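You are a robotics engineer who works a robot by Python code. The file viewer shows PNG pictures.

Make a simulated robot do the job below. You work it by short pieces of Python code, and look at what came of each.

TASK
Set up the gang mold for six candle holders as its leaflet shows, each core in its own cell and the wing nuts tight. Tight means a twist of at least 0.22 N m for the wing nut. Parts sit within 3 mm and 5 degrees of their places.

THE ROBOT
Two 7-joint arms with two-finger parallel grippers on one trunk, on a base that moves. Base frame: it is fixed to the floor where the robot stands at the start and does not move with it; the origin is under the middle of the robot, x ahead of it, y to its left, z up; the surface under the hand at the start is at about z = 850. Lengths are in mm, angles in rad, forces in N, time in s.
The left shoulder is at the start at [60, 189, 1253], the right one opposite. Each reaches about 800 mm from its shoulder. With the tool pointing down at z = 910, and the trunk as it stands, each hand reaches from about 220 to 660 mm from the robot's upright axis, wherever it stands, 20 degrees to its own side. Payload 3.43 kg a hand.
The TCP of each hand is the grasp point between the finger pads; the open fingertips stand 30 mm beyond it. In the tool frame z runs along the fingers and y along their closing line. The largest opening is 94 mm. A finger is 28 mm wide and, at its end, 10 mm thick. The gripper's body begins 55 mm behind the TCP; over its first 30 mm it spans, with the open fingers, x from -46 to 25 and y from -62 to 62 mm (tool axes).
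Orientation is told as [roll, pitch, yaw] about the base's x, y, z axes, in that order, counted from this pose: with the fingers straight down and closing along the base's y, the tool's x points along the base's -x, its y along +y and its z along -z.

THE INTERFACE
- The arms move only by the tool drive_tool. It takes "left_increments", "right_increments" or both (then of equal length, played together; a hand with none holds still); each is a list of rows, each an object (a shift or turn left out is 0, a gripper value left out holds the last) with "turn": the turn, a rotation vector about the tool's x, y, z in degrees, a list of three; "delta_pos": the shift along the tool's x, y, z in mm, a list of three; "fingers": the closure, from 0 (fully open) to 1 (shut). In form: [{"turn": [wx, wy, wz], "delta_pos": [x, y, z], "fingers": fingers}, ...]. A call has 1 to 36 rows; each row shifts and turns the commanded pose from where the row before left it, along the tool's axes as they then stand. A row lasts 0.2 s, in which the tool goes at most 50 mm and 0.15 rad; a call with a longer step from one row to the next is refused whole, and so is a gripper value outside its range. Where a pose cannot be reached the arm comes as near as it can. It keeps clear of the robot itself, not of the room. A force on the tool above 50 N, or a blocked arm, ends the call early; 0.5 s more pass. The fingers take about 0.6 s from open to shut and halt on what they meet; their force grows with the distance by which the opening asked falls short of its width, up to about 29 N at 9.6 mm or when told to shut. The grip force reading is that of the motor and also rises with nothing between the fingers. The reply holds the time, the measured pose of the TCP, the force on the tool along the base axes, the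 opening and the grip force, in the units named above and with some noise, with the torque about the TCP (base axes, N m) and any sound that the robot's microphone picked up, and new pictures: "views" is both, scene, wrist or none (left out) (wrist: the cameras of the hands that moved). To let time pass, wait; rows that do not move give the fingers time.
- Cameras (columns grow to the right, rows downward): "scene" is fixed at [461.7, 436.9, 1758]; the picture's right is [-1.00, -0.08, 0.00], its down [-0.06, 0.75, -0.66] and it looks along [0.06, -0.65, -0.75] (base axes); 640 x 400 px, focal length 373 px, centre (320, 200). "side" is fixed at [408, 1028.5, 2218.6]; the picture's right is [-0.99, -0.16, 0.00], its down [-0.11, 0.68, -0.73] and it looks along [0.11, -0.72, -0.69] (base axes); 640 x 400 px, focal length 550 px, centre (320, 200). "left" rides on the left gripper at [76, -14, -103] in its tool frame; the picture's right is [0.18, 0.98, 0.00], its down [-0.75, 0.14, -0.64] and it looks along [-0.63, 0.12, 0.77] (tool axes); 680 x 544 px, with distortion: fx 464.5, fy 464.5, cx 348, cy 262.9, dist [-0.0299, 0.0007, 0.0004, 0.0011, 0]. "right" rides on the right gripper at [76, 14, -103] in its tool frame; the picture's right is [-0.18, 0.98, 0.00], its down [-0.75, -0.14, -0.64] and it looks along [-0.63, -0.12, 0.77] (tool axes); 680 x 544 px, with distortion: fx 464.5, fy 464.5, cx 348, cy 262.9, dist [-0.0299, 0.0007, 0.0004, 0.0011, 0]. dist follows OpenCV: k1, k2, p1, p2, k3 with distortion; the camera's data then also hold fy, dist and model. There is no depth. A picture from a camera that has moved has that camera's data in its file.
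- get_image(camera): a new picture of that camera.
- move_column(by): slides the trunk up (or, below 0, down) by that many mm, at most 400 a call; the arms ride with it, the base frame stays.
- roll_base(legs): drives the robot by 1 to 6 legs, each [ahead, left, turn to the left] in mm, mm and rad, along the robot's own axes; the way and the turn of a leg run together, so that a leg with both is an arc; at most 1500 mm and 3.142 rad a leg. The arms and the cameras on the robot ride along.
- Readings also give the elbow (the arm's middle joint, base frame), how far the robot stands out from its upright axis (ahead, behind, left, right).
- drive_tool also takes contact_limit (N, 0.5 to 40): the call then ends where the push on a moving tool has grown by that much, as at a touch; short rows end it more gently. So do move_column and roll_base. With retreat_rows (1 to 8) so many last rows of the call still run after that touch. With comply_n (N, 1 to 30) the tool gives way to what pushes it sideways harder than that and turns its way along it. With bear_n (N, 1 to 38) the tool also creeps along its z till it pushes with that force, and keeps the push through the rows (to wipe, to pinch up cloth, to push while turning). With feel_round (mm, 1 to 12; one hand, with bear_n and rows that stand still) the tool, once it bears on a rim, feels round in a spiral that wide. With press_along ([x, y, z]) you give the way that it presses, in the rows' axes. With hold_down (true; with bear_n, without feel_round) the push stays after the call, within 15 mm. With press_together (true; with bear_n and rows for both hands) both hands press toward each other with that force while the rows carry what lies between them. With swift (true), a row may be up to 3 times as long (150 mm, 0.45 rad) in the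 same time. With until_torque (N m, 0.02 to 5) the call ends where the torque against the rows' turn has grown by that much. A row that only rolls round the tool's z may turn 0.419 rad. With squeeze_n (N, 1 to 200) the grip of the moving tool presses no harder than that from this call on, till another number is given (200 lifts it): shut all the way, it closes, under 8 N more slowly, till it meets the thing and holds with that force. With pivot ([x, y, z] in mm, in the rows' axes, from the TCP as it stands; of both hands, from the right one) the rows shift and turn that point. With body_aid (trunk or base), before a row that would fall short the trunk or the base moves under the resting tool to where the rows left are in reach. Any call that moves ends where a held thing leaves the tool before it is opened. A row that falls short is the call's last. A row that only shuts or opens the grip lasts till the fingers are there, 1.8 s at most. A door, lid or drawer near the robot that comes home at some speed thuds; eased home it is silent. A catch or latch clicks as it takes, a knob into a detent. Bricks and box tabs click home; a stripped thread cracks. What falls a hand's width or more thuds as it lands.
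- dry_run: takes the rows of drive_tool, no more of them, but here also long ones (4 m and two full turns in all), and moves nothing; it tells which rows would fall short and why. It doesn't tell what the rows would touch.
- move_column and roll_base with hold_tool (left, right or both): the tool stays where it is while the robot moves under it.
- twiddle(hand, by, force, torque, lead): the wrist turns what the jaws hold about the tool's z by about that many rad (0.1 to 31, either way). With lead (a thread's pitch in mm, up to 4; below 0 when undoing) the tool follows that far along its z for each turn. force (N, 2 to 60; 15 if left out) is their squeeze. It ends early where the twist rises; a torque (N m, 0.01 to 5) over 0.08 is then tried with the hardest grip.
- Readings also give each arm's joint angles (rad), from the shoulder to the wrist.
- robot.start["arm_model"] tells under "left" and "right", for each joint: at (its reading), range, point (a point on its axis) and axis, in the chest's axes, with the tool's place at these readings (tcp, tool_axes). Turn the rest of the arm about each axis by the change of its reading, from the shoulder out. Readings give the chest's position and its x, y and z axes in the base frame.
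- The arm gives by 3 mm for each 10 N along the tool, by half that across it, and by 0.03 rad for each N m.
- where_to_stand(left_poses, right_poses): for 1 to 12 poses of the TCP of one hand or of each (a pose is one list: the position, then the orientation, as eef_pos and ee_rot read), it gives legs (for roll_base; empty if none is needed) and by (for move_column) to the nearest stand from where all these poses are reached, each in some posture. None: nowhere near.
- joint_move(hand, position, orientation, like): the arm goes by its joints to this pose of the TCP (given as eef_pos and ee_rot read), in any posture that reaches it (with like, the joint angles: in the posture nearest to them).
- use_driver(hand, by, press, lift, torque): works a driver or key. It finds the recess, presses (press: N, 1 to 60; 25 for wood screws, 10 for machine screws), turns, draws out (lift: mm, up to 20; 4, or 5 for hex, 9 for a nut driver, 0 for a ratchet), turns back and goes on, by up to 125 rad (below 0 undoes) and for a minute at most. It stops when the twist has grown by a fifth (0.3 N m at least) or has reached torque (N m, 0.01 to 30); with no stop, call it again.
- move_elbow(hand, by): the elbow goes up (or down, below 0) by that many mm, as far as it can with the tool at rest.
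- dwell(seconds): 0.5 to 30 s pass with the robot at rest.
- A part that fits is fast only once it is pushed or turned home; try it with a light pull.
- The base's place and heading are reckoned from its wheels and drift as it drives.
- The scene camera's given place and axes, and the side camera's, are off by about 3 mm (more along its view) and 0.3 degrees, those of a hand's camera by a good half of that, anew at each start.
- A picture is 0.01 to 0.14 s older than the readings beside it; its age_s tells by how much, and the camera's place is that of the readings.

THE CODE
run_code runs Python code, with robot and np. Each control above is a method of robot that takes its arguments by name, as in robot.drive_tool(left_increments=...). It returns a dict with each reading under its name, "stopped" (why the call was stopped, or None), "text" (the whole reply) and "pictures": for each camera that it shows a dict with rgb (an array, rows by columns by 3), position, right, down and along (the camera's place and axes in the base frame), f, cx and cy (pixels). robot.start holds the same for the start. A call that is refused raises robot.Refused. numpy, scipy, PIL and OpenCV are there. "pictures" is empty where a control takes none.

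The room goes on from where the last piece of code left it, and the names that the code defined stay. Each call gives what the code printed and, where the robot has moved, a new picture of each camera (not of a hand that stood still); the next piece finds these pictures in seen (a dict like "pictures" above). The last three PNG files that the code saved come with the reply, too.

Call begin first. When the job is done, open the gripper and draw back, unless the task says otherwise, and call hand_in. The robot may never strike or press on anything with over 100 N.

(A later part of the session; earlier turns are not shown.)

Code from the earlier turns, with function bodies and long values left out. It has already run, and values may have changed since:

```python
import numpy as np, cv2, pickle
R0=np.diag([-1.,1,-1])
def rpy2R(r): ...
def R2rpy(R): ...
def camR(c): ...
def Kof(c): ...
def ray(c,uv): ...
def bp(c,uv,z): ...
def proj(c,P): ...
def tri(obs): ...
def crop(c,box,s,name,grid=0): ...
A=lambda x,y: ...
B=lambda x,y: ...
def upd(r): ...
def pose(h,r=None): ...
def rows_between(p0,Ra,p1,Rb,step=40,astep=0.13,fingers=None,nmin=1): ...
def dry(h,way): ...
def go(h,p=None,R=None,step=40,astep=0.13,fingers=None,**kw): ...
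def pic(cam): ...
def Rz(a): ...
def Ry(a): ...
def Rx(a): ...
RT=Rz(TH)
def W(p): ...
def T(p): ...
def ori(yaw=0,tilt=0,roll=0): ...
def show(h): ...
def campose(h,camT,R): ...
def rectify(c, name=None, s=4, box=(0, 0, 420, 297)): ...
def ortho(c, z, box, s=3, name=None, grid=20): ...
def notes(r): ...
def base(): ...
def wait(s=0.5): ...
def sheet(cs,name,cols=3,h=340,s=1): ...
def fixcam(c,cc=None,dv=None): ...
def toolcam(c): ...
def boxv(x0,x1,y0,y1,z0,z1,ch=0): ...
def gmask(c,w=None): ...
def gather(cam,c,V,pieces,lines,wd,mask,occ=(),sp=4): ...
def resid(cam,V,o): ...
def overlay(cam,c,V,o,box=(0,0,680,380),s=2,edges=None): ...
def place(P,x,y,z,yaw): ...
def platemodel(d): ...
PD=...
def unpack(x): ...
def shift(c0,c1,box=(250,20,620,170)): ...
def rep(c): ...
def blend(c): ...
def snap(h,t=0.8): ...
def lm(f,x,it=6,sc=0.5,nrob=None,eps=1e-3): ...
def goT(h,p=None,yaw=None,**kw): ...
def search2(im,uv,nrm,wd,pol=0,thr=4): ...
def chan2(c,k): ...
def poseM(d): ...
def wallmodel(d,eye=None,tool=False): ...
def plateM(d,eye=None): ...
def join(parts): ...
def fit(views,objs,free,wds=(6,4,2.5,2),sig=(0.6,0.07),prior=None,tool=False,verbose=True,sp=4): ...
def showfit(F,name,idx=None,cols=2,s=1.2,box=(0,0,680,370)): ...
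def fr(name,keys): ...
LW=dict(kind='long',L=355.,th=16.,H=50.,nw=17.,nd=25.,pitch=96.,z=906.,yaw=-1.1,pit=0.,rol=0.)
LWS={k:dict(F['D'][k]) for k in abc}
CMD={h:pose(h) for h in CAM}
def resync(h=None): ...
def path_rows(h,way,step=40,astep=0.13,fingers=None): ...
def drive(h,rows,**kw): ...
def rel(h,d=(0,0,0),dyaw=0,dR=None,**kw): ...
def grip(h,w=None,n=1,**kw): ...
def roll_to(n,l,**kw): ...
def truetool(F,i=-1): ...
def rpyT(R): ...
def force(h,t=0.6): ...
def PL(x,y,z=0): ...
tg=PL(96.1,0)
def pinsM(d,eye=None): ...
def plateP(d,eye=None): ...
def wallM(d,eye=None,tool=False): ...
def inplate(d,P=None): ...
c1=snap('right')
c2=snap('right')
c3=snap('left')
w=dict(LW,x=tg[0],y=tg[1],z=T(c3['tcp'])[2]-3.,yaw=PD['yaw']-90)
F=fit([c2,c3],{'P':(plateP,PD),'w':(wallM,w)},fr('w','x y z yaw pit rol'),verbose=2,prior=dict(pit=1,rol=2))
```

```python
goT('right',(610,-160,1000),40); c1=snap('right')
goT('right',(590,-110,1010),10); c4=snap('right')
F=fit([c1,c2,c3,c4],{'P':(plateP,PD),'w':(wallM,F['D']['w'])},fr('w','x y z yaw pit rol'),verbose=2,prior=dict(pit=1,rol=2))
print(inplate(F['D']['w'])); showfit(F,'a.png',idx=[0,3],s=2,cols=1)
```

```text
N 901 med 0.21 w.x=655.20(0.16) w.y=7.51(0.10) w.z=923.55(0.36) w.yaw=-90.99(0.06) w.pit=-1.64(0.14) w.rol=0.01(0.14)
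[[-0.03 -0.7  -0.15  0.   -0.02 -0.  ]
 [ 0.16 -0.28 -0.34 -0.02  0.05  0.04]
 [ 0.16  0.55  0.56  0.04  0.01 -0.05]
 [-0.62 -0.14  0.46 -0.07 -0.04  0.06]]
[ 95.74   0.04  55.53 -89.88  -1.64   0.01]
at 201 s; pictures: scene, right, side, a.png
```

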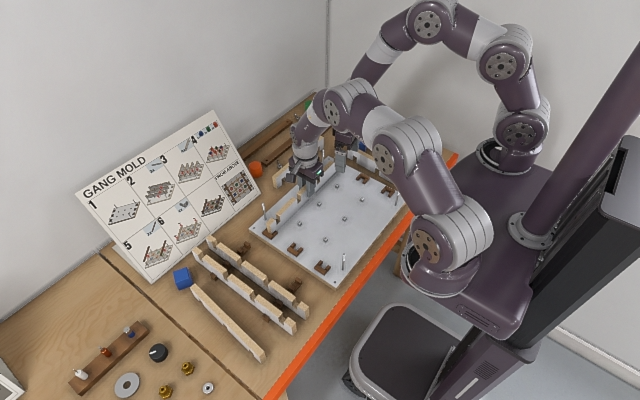

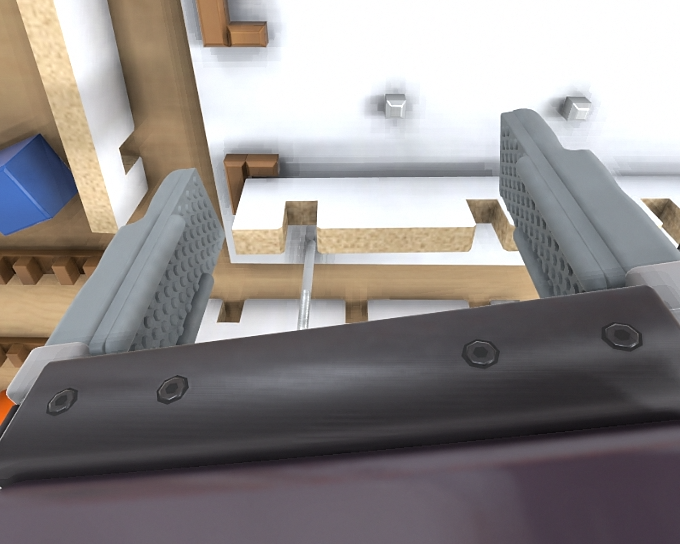

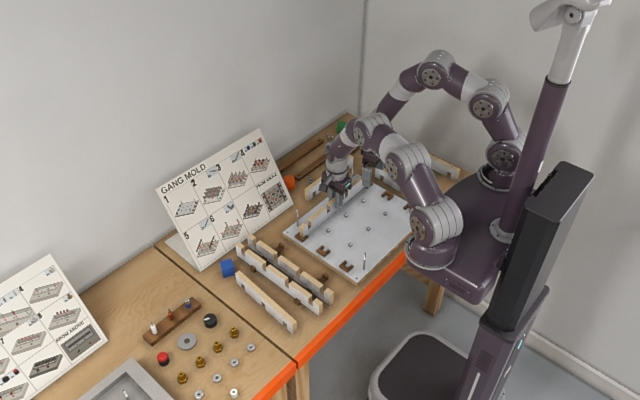

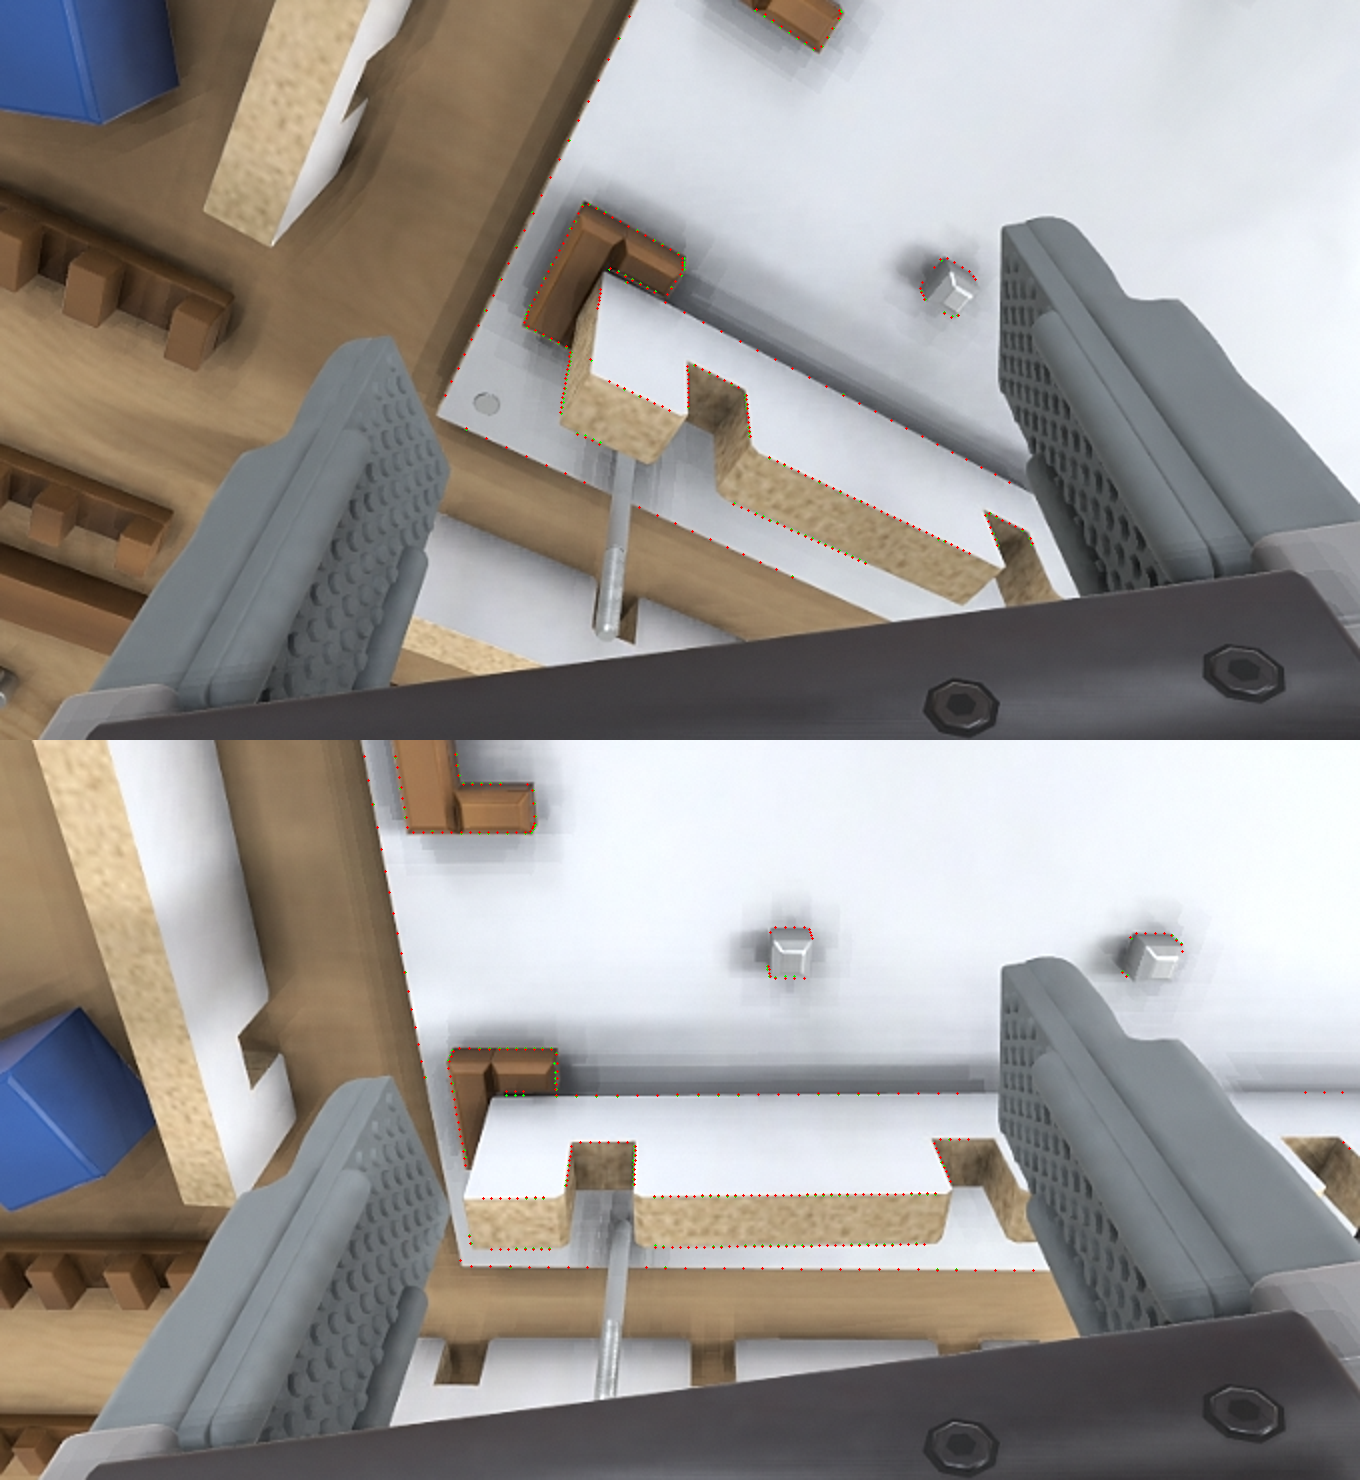

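```python
lib11=r'''
def moveobj(h,cur,des,gain=1.0,**kw):
    Mc,tc=poseM(cur); Md,td=poseM(des); Mc=RT@Mc; Md=RT@Md; tc=W(tc); td=W(td)
    Q=Md@Mc.T; p,R=CMD[h]
    return go(h,td+Q@(p-tc),Q@R,**kw)
def onplate(d,x,y,z,yaw,P=None):
    P=P or PD
    q=place([[x,y,z]],P['x'],P['y'],P['z'],P['yaw'])[0]
    return dict(d,x=float(q[0]),y=float(q[1]),z=float(q[2]),yaw=P['yaw']+yaw,pit=0.,rol=0.)
'''
open('lib11.py','w').write(lib11); exec(lib11)
cur=F['D']['w']
rel('left',(0,0,1.5),step=2)
cur=dict(cur,z=cur['z']+1.5)
moveobj('left',cur,onplate(LW,96.05,0.3,57,-90),step=1,astep=0.007); print(force('left')); show('left')
c4=snap('right'); c3=snap('left')
F=fit([c3,c4],{'P':(plateP,PD),'w':(wallM,onplate(LW,96.05,0,57,-90))},fr('w','x y z yaw pit rol'),prior=dict(pit=1,rol=.3))
print(inplate(F['D']['w']))
r=rel('left',(0,0,-11),step=1,contact_limit=8); show('left'); print(force('left'))
c4=snap('right'); c3=snap('left')
F=fit([c3,c4],{'P':(plateP,PD),'w':(wallM,onplate(LW,96.05,0,51,-90))},fr('w','x y z yaw pit rol'),prior=dict(pit=1,rol=.3))
print(inplate(F['D']['w'])); showfit(F,'a.png',idx=[1],s=2,cols=1)
```

```text
(array([ 0.06,  0.86, -1.5 ]), array([0.03, 0.01, 0.04]))
left T [656.57   9.   926.1 ] rpyT [ -0.23   1.6  -91.21] F [ 0.06  0.86 -1.5 ] tq [0.03 0.01 0.04] w 20.0 g 29.0 q [-0.38  1.02  0.39  1.09 -0.04  0.66 -1.17]
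N 357 med 0.15 w.x=655.73(0.21) w.y=7.38(0.16) w.z=924.16(0.53) w.yaw=-91.00(0.14) w.pit=-0.48(0.27) w.rol=-0.24(0.17)
[ 96.27  -0.07  56.14 -89.9   -0.48  -0.24]
  >> stopped in row 11 (left hand): the force on the tool changed by as much as was asked; the commanded pose now lies on the row's line, as far along as the tool got
STOP: stopped in row 11 (left hand): the force on the tool changed by as much as was asked; the commanded pose now lies on the row's line, as far along as the tool got
left T [656.54   7.69 920.5 ] rpyT [ -0.23   1.78 -91.16] F [-0.1   0.17 -0.1 ] tq [-0.07 -0.02 -0.04] w 20.0 g 28.9 q [-0.38  1.04  0.38  1.07 -0.05  0.65 -1.17]
(array([-0.92, -0.21,  0.5 ]), array([ 0.17, -0.  ,  0.02]))
N 366 med 0.19 w.x=655.81(0.19) w.y=8.00(0.13) w.z=917.94(0.49) w.yaw=-91.14(0.11) w.pit=-0.00(0.20) w.rol=-0.11(0.18)
[ 96.34   0.54  49.92 -90.04  -0.    -0.11]
at 210 s; pictures: scene, left, side, a.png
```

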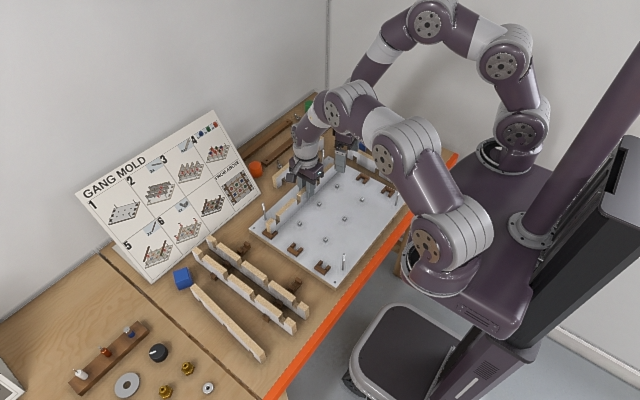

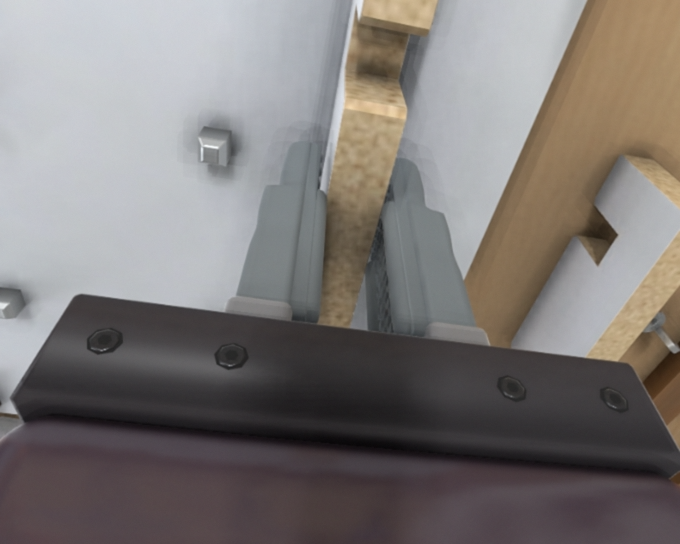

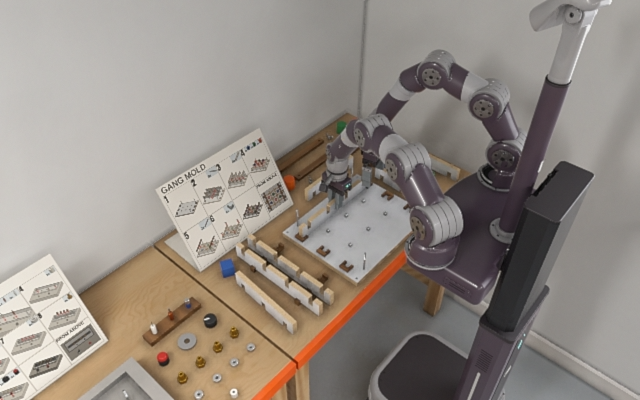

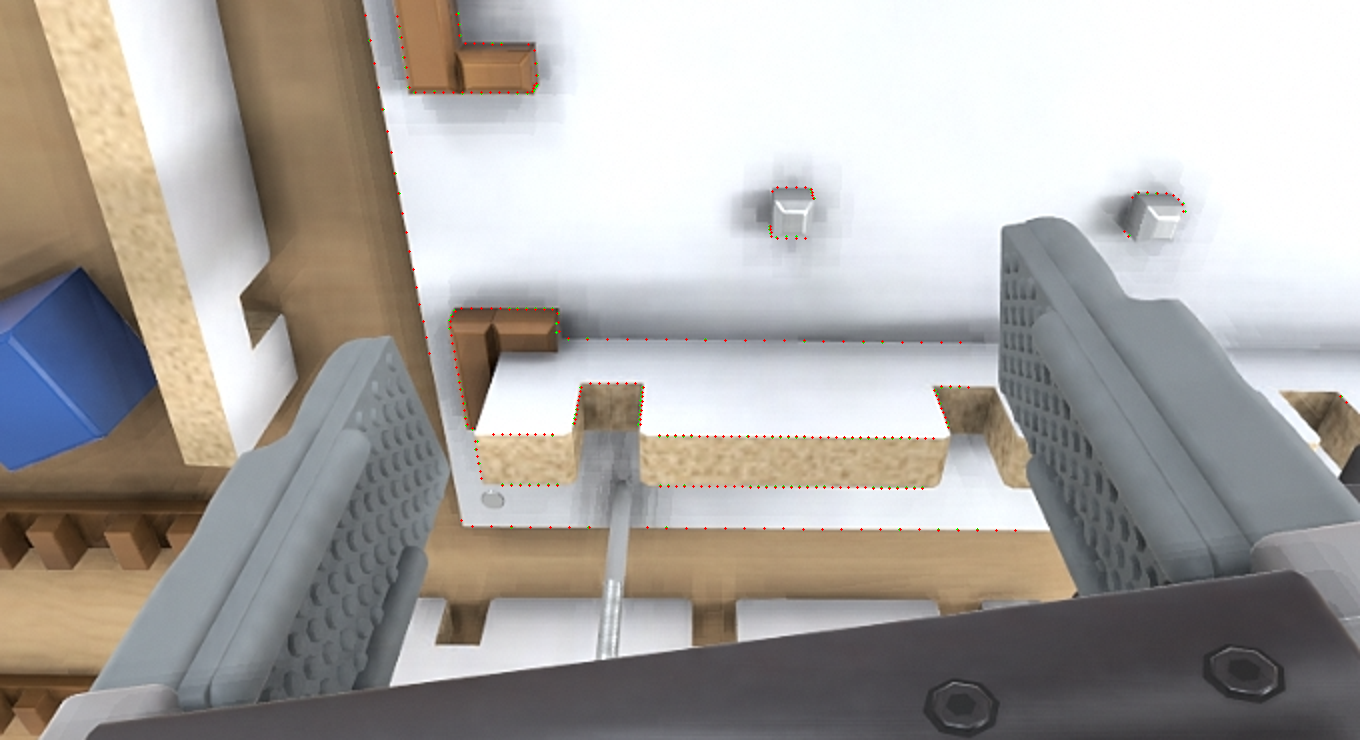

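```python
PLACED={'L1':dict(F['D']['w'])}
grip('left',36); print(force('left'))
rel('left',(0,0,90),step=25)
goT('right',(560,-260,1050),40)
def pickwall(h,w,others,off=0.,depth=8.,flip=0,opening=36,hover=1010,check=True):
    yaw=w['yaw']+flip
    q=place([[off,0,0]],w['x'],w['y'],w['z'],w['yaw'])[0]
    goT(h,(q[0],q[1],hover),yaw); grip(h,opening)
    goT(h,(q[0],q[1],q[2]+42),yaw,step=25)
    for z in (q[2]-depth,):
        c=snap(h)
        F=fit([c],dict(others,w=(wallM,w)),[],verbose=2); p,R=truetool(F); print('hover',p,rpyT(R))
        assert np.linalg.norm(p[:2]-q[:2])<4 and F['med']<0.5
        Q=ori(yaw)@R.T
        r=go(h,CMD[h][0]+W([q[0]-p[0],q[1]-p[1],z-p[2]]),Q@CMD[h][1],step=10,contact_limit=6)
        assert not r['stopped']
    c=snap(h); F=fit([c],dict(others,w=(wallM,w)),[],verbose=2); p,R=truetool(F); print('at',p,rpyT(R))
    grip(h,None); print(force(h)); show(h)
    rel(h,(0,0,10),step=4); rel(h,(0,0,40),step=15); print(force(h)); show(h)
    return p,R,F
goT('left',(600,150,1020),-45)
p,R,F=pickwall('left',LWS['b'],{'c':(wallM,LWS['c']),'P':(plateP,PD)})
```

```text
(array([ 0.12, -0.39,  1.1 ]), array([-0.02, -0.  ,  0.  ]))
N 232 med 0.21 
[[ 0.37  0.51 -0.06  0.04  0.03  0.03]]
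hover [596.51 315.16 949.6 ] [ 0.11 -0.12 -1.35]
N 148 med 0.32 
[[ 0.68  0.77  0.02 -0.01  0.01  0.06]]
at [593.99 311.91 898.74] [ 0.05 -0.15 -1.3 ]
(array([-0.57,  0.36,  0.4 ]), array([-0.  , -0.05, -0.01]))
left T [593.55 312.04 899.5 ] rpyT [ 0.11 -0.17 -0.97] F [-0.57  0.36  0.4 ] tq [-0.   -0.05 -0.01] w 20.2 g 29.5 q [ 0.32  0.85  0.59  1.34 -0.    0.36 -0.33]
(array([ 0. ,  0. , -1.8]), array([-0.05,  0.02,  0.  ]))
left T [592.25 313.01 949.5 ] rpyT [ 0.11 -0.17 -0.97] F [ 0.   0.  -1.8] tq [-0.05  0.02  0.  ] w 20.2 g 29.0 q [ 0.32  0.71  0.57  1.44 -0.    0.42 -0.33]
at 227 s; pictures: scene, right, left, side
```

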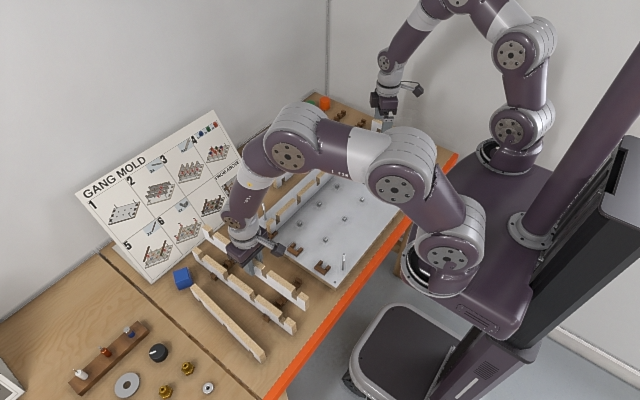

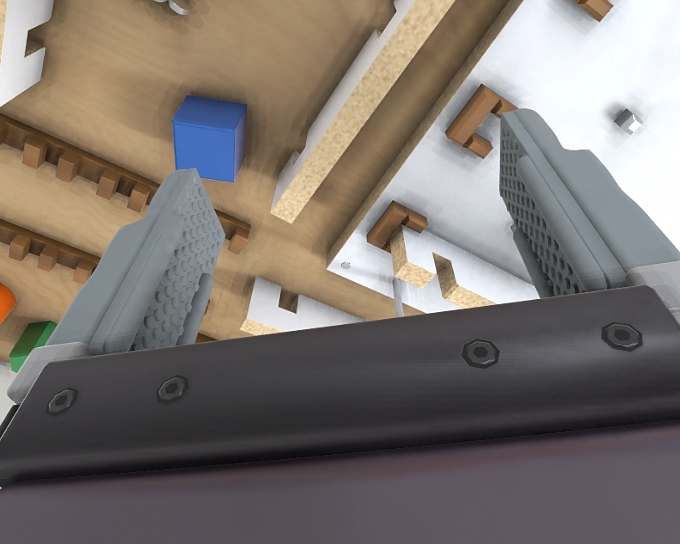

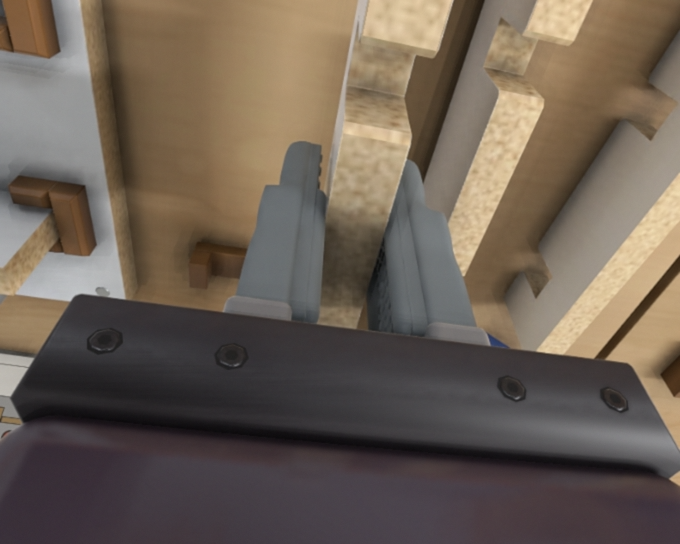

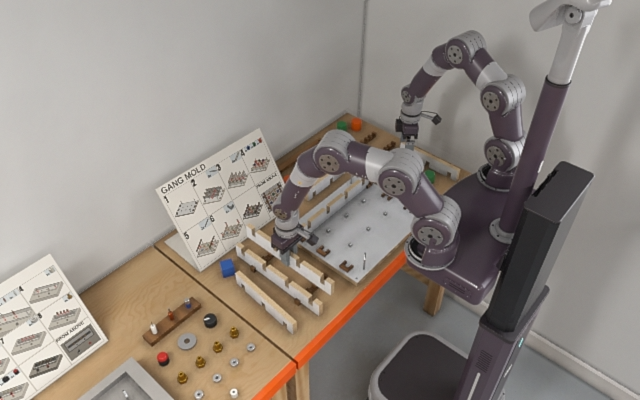

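```python
def meas(views,w,extra={},prior=dict(pit=1,rol=.5),name='a.png',idx=None,wds=(6,4,2.5,2)):
    F=fit(views,dict({'P':(plateP,PD),'w':(wallM,w)},**extra),fr('w','x y z yaw pit rol'),prior=prior,wds=wds)
    print('inplate',inplate(F['D']['w']))
    if name: showfit(F,name,idx=idx)
    return F['D']['w'],F
EX={k:(wallM,v) for k,v in PLACED.items()}
goT('right',(500,-290,1060),20)
goT('left',(592,310,1028),-1,step=20)
goT('left',(570,150,1028),-20,step=20,astep=0.08)
des=onplate(LW,0,0,67,-90)
goT('left',(des['x'],des['y'],1028),des['yaw'],step=20,astep=0.08)
goT('left',(des['x'],des['y']+1.4,des['z']-8.3),des['yaw'],step=15,contact_limit=5)
goT('right',(520,-160,1020),40); c1=snap('right')
goT('right',(495,-110,1025),10); c4=snap('right'); c3=snap('left')
cur,F=meas([c1,c4,c3],des,EX)
```

```text
N 847 med 0.18 w.x=557.51(0.16) w.y=10.64(0.11) w.z=937.18(0.40) w.yaw=-90.78(0.10) w.pit=0.67(0.20) w.rol=0.87(0.14)
inplate [ -1.99   1.29  69.16 -89.68   0.67   0.87]
at 246 s; pictures: scene, right, left, side, a.png
```

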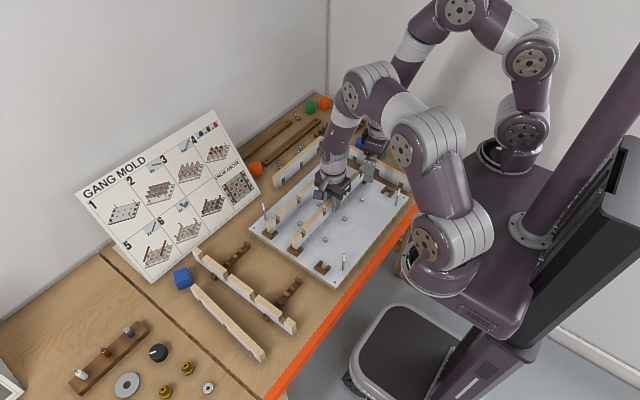

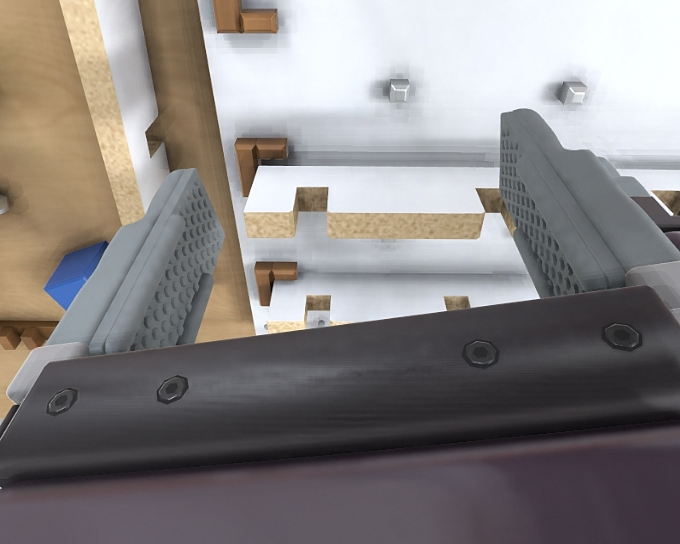

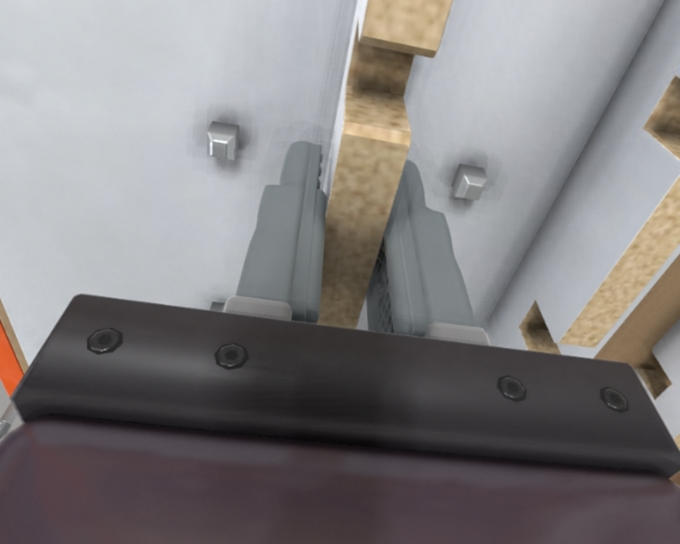

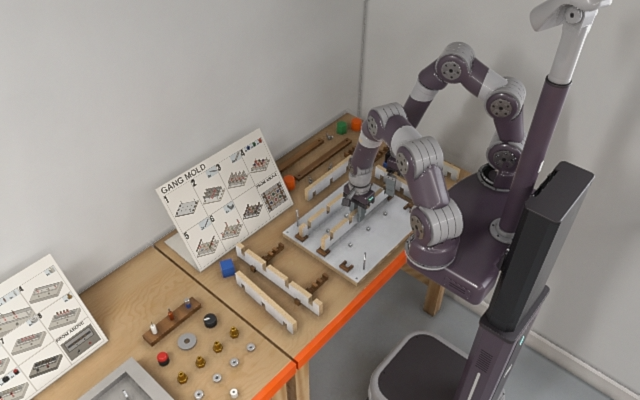

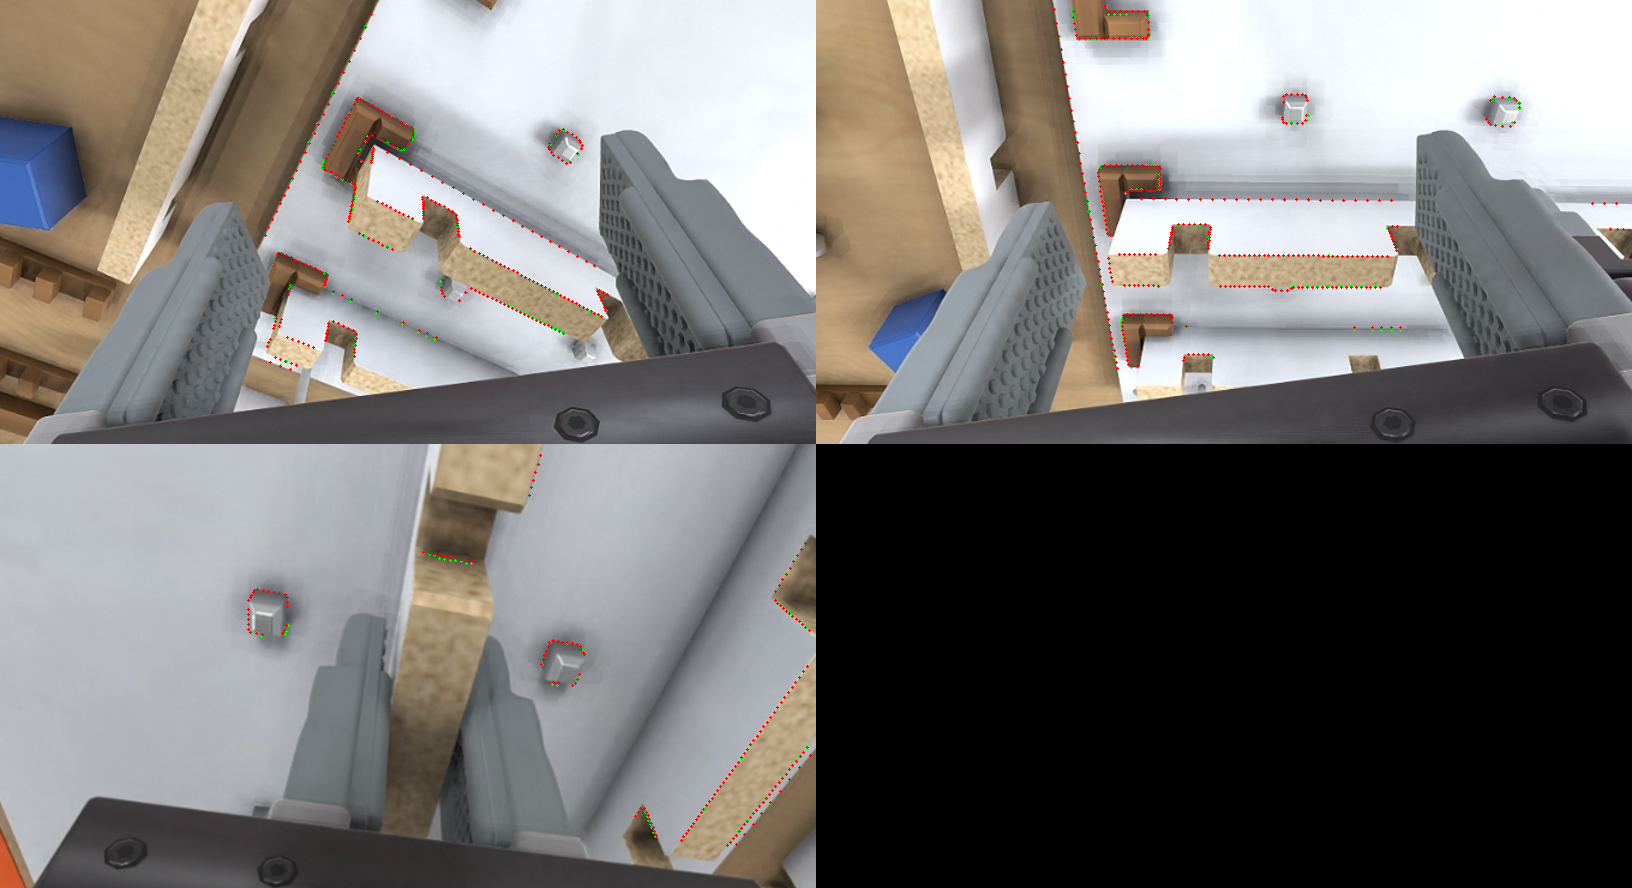

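```python
src=open('lib8.py').read()
i=src.index('def fit('); j=src.index('def showfit')
fsrc=src[i:j].replace("""            cm=cam(i,x); V,pc,ln=join([objs[k][0](D[k],cm['position'],**({'tool':True} if tool else {})) for k in objs])
            obs.append(gather(cm,c,V,pc,ln,wd,c['mask'],sp=sp))
""","""            cm=cam(i,x); parts=[objs[k][0](dict(D[k],fm=3) if (k=='w' and 'mask2' in c) else D[k],cm['position'],**({'tool':True} if tool else {})) for k in objs]
            V,pc,ln=join(parts)
            if 'mask2' in c and 'w' in objs:
                kk=list(objs).index('w'); a=sum(len(p[2]) for p in parts[:kk]); b=a+len(parts[kk][2]); pa=sum(len(p[1]) for p in parts[:kk]); pb=pa+len(parts[kk][1])
                o1=gather(cm,c,V,[(q[0],None,0) if pa<=m<pb else q for m,q in enumerate(pc)],ln[:a]+ln[b:],wd,c['mask'],sp=sp)
                o2=gather(cm,c,V,pc[pa:pb],[l[:5]+((tuple(q-pa for q in l[5]),) if len(l)>5 else ()) for l in ln[a:b]],wd,c['mask2'],sp=sp)
                obs.append(np.vstack([o1,o2]))
            else: obs.append(gather(cm,c,V,pc,ln,wd,c['mask'],sp=sp))
""")
lib12=fsrc+r'''
def held(c,ztop):
    """second mask: only the finger parts above the held thing's top (tool z < ztop)"""
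    t=toolcam(c); m=np.zeros(c['rgb'].shape[:2],np.uint8); a=c['w']/2-3
    tt=dict(t); tt['dist']=np.zeros(5)
    for s in (1,-1):
        P=boxv(-15,15,s*a,s*(a+22),-55,ztop)
        cv2.fillConvexPoly(m,cv2.convexHull(proj(tt,P).astype(np.int32)),1)
    pl=np.array([[0,383],[680,278],[680,544],[0,544]]) if c['hand']=='right' else np.array([[0,283],[680,368],[680,544],[0,544]])
    cv2.fillPoly(m,[pl],1); c['mask2']=cv2.dilate(m,np.ones((5,5),np.uint8)); return c
def wallM(d,eye=None,tool=False):
    V,pc,ln=wallmodel(d,eye,tool)
    M,t=poseM(d)
    if not tool: M=RT@M; t=W(t)
    else: M=R0@M; t=R0@t
    e=np.array([0,1e3,1e3]) if eye is None else M.T@(eye-t)
    n=len(V); X=[]
    def v(*p): X.append(p); return n+len(X)-1
    L=d['L']/2; h=d['th']/2; H=d['H']; ch=d.get('ch',2.0)
    for u in (1,-1):
        for s in (1,-1):
            i,j,k=v(u*L,s*h,-4),v(u*L,s*h,-H+4),v(u*L,0,-4)
            if u*e[0]>L+15 and s*e[1]<h+1: ln.append((i,j,k,'C',0,(0,)))
    if d['kind']=='long':
        for q in np.array([-1.5,-.5,.5,1.5])*d['pitch']:
            for u in (1,-1):
                x=q+u*d['nw']/2
                i,j,k=v(x,-h+2,-ch),v(x,h-2,-ch),v(x+5*u,0,-ch)
                if 5<u*(x-e[0])<0.55*e[2] and abs(e[1])<25 and e[2]<130: ln.append((i,j,k,'L',-1,(0,)))
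                i,j,k=v(x+u*ch,-h+2,0),v(x+u*ch,h-2,0),v(x+8*u,0,0)
                if 10<u*(e[0]-x)<0.8*e[2] and abs(e[1])<25 and e[2]<130: ln.append((i,j,k,'L',-1,(0,)))
    return np.vstack([V,np.array(X)@M.T+t]),pc,ln
'''
open('lib12.py','w').write(lib12); exec(lib12)
EX={k:(wallM,v) for k,v in PLACED.items()}
held(c3,-8)
F=fit([c1,c4,c3],dict({'P':(plateP,PD),'w':(wallM,dict(des,ch=2.0))},**EX),fr('w','x y z yaw pit rol ch'),prior=dict(pit=1,rol=.5),verbose=2)
print(inplate(F['D']['w'])); showfit(F,'a.png',idx=[2],s=3,box=(150,0,560,340),cols=1)
print(rpyT(truetool(F)[1]),truetool(F)[0])
```

```text
N 952 med 0.23 w.x=558.19(0.13) w.y=11.16(0.10) w.z=934.57(0.23) w.yaw=-91.07(0.08) w.pit=-0.31(0.15) w.rol=0.88(0.11) w.ch=-0.13(0.14)
[[-0.08  0.61  0.43 -0.01 -0.06  0.05]
 [-0.08 -0.39  0.38 -0.16  0.02  0.08]
 [-0.91 -0.24 -0.28  0.04  0.03  0.03]]
[ -1.33   1.83  66.55 -89.96  -0.31   0.88]
[ -0.01  -0.19 -91.  ] [558.16  11.88 927.13]
at 246 s; pictures: a.png
```

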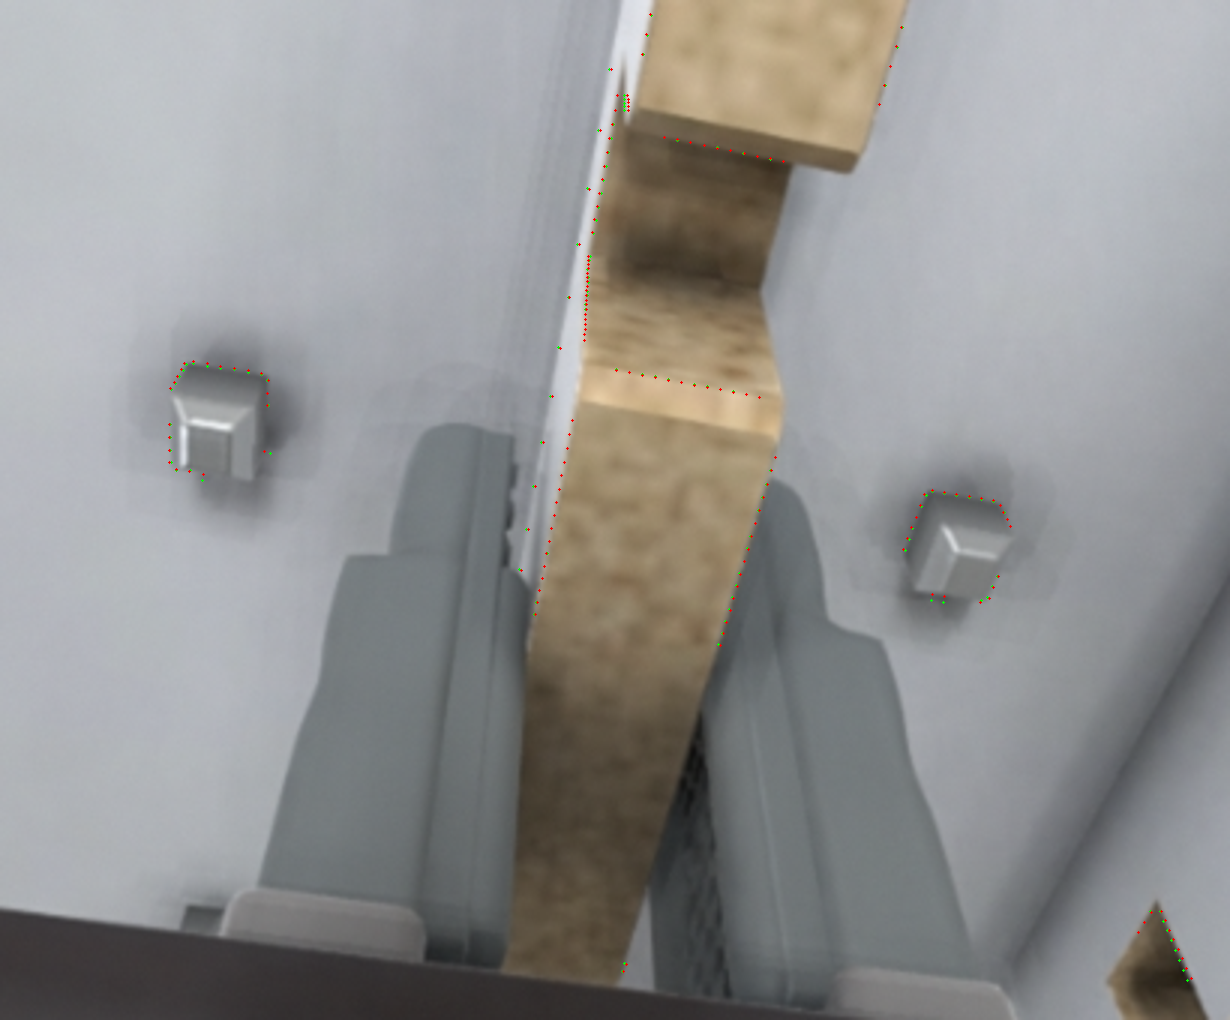

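```python
w0=dict(F['D']['w'],ch=2.0,z=936.)
F=fit([c1,c4,c3],dict({'P':(plateP,PD),'w':(wallM,w0)},**EX),fr('w','x y z yaw pit rol'),prior=dict(pit=1,rol=.5),verbose=2,wds=(7,5,3,2))
print(inplate(F['D']['w'])); showfit(F,'a.png',idx=[2],s=3,box=(150,0,560,340),cols=1)
for i in range(3):
    print(np.median(np.abs(resid(F['cams'][i],F['V'],F['obs'][i]))))
```

```text
N 958 med 0.22 w.x=558.00(0.12) w.y=10.96(0.09) w.z=935.39(0.23) w.yaw=-91.01(0.08) w.pit=-0.03(0.14) w.rol=0.99(0.11)
[[-0.03  0.52  0.4   0.02 -0.06  0.04]
 [-0.06 -0.53  0.52 -0.1   0.03  0.07]
 [-1.06 -0.05 -0.2   0.01 -0.01 -0.02]]
[ -1.51   1.62  67.37 -89.91  -0.03   0.99]
0.219916059970308
0.17977460194525177
0.2672646924134323
at 246 s; pictures: a.png
```

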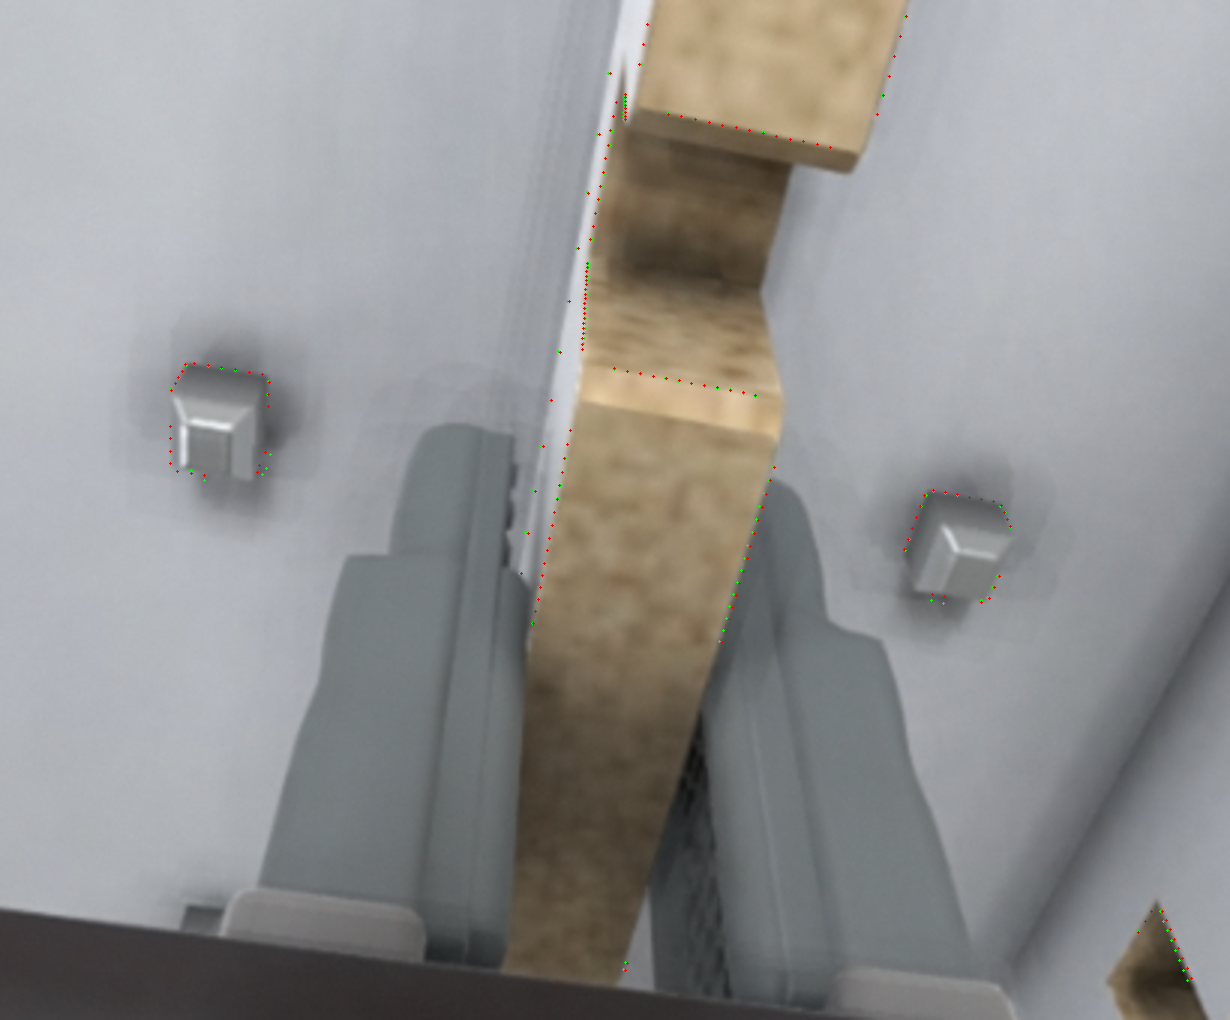

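```python
cur=F['D']['w']
des=onplate(LW,0,0,63.5,-90)
moveobj('left',cur,des,step=2,astep=0.01); print(force('left'))
c4=snap('right',0); c3=held(snap('left',0),-8)
cur,F=meas([c4,c3],des,EX,name=None)
```

```text
(array([-1.15, -0.23, -2.1 ]), array([-0.  , -0.07, -0.02]))
N 602 med 0.22 w.x=560.87(0.13) w.y=9.01(0.11) w.z=931.29(0.27) w.yaw=-91.20(0.10) w.pit=0.18(0.17) w.rol=-0.02(0.14)
inplate [  1.4   -0.27  63.27 -90.1    0.18  -0.02]
at 247 s; pictures: scene, left, side
```

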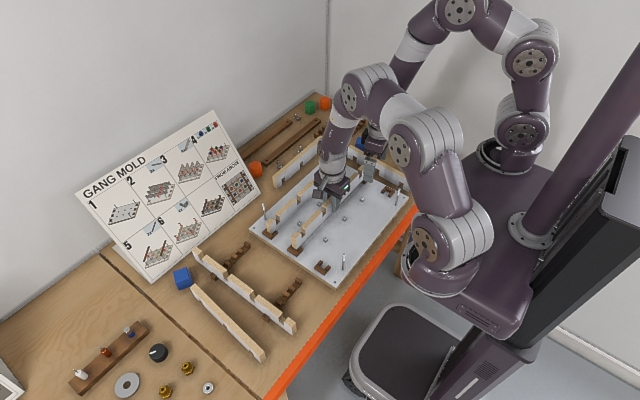

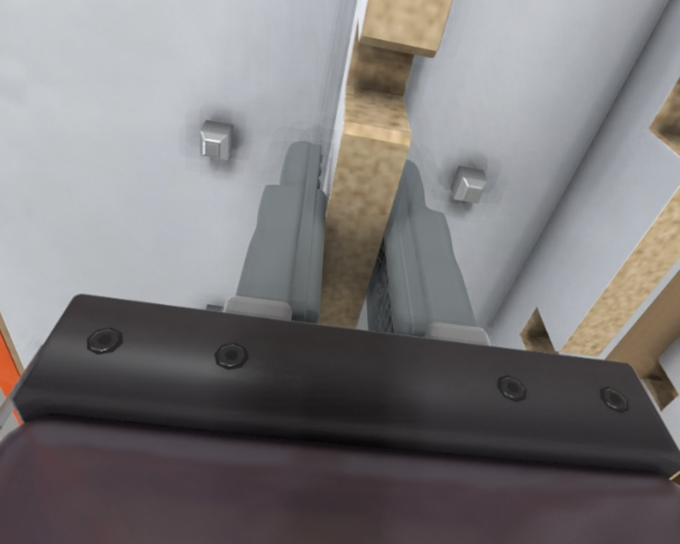

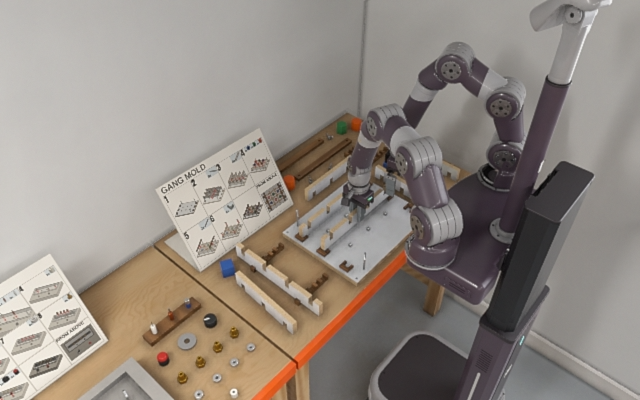

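```python
def mix(cur,des,g):
    d=dict(cur)
    for k in ('x','y','yaw','pit','rol'): d[k]=cur[k]+g*(des[k]-cur[k])
    d['z']=des['z']; return d
def servo(h,o,cur,base_,xy,yaw,zs,ztop,EX,g=0.6,tol=0.55,nmax=4,prior=dict(pit=1,rol=.5)):
    for z in zs:
        for it in range(nmax):
            des=onplate(base_,xy[0],xy[1],z,yaw); d=mix(cur,des,g)
            r=moveobj(h,cur,d,step=1.5,astep=0.01,contact_limit=6); f=force(h)
            vs=[held(snap(h,0),ztop)]+([snap(o,0)] if o else [])
            F=fit(vs,dict({'P':(plateP,PD),'w':(wallM,d)},**EX),fr('w','x y z yaw pit rol'),prior=prior,verbose=False,wds=(6,4,2.5,2))
            cur=F['D']['w']; e=inplate(cur)-np.r_[xy[0],xy[1],0,yaw,0,0]
            print('z',z,'err',e,'F',f[0],f[1],'med %.2f'%F['med'])
            if r['stopped']: return cur,F,False
            if np.abs(e[:2]).max()<tol and abs(e[3])<0.25 and abs(e[4])<0.4: break
    return cur,F,True
cur,F,ok=servo('left','right',cur,LW,(0,0),-90,[63,60,56],-8,EX)
```

```text
z 63 err [ 0.86 -0.41 62.97 -0.07  0.11 -0.03] F [ 0.85  0.52 -1.5 ] [-0.05 -0.03  0.02] med 0.24
z 63 err [-0.33  0.6  62.66 -0.04 -0.22  0.14] F [-0.09 -0.05 -2.2 ] [-0.02 -0.04 -0.03] med 0.22
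z 63 err [ 0.22  0.16 62.91 -0.04 -0.21  0.18] F [-0.61  0.8  -1.9 ] [ 0.01 -0.01 -0.01] med 0.24
z 60 err [-0.05 -0.36 60.34 -0.06  0.19 -0.16] F [-0.29 -0.29 -1.3 ] [-0.02  0.02 -0.03] med 0.21
z 56 err [ 0.08 -0.75 55.97 -0.03  0.17 -0.24] F [-0.4   0.46 -1.2 ] [ 0.03 -0.02  0.02] med 0.21
z 56 err [ 0.25 -0.   55.67 -0.   -0.16 -0.05] F [ 0.14 -0.62 -1.6 ] [ 0.02  0.   -0.02] med 0.22
at 255 s; pictures: scene, left, side
```

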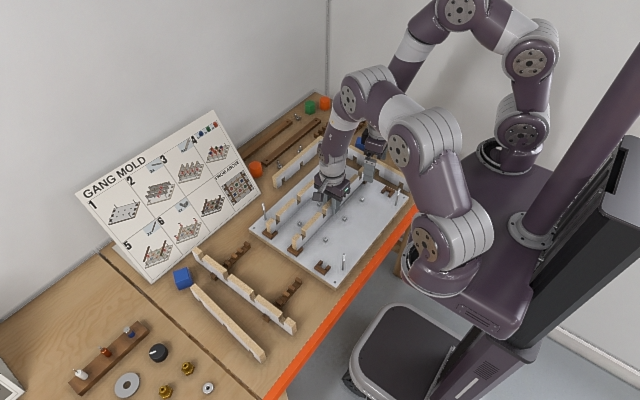

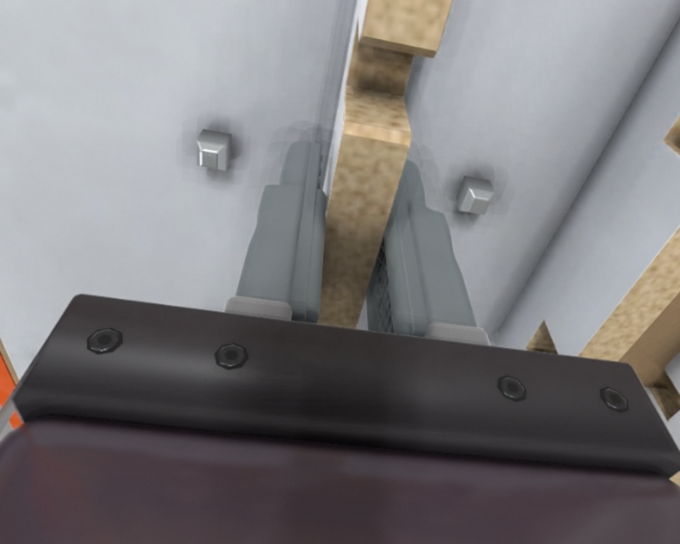

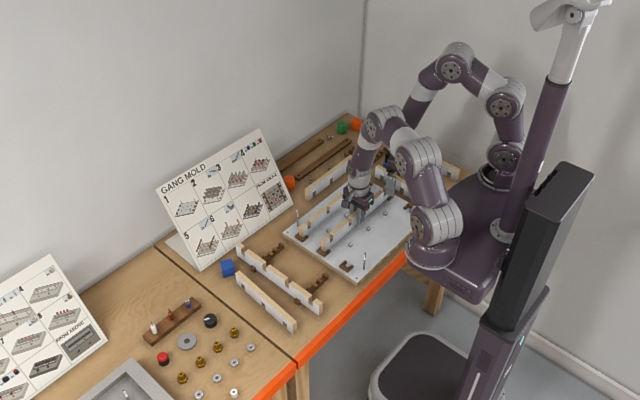

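```python
def seat(h,o,base_,xy,yaw,ztop,EX,depth=11,lim=7,name=None):
    r=rel(h,(0,0,-depth),step=1,contact_limit=lim); print(force(h))
    vs=[held(snap(h,0),ztop)]+([snap(o,0)] if o else [])
    cur,F=meas(vs,onplate(base_,xy[0],xy[1],50.3,yaw),EX,name=name)
    return cur,F
cur,F=seat('left','right',LW,(0,0),-90,-8,EX)
assert abs(inplate(cur)[2]-50)<0.8
PLACED['L2']=dict(cur); EX={k:(wallM,v) for k,v in PLACED.items()}
grip('left',34); print(force('left'))
rel('left',(0,0,90),step=25)
goT('right',(450,-290,1060),20)
goT('left',(580,200,1020),-45)
p,R,F=pickwall('left',LWS['c'],{'P':(plateP,PD)})
```

```text
>> stopped in row 10 (left hand): the force on the tool changed by as much as was asked; the commanded pose now lies on the row's line, as far along as the tool got
STOP: stopped in row 10 (left hand): the force on the tool changed by as much as was asked; the commanded pose now lies on the row's line, as far along as the tool got
(array([ 2.41,  0.65, -1.  ]), array([ 0.15, -0.12,  0.05]))
N 521 med 0.22 w.x=559.33(0.14) w.y=9.43(0.12) w.z=917.45(0.31) w.yaw=-91.10(0.11) w.pit=-0.12(0.18) w.rol=-0.02(0.14)
inplate [ -0.15   0.12  49.43 -89.99  -0.12  -0.02]
(array([ 0.09, -0.53, -0.6 ]), array([-0.  , -0.04,  0.01]))
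N 44 med 0.1 
[[ 0.01  0.55  0.35 -0.01 -0.   -0.01]]
hover [594.82 364.67 949.01] [-0.06 -0.04 -1.04]
N 46 med 0.16 
[[ 1.08  0.59 -0.7  -0.   -0.    0.03]]
at [598.85 363.88 898.04] [ 0.02 -0.06 -1.  ]
(array([-0.25,  1.37,  0.3 ]), array([-0.02,  0.16, -0.03]))
left T [599.32 362.66 898.9 ] rpyT [-0.06  0.06 -1.09] F [-0.25  1.37  0.3 ] tq [-0.02  0.16 -0.03] w 19.9 g 29.1 q [ 0.43  0.91  0.54  1.25  0.    0.44 -0.44]
(array([ 0.17,  0.1 , -2.2 ]), array([-0.02,  0.03, -0.01]))
left T [599.49 362.18 948.4 ] rpyT [-0.06  0.06 -1.09] F [ 0.17  0.1  -2.2 ] tq [-0.02  0.03 -0.01] w 19.9 g 29.5 q [ 0.43  0.77  0.53  1.34  0.    0.5  -0.44]
at 276 s; pictures: scene, right, left, side
```

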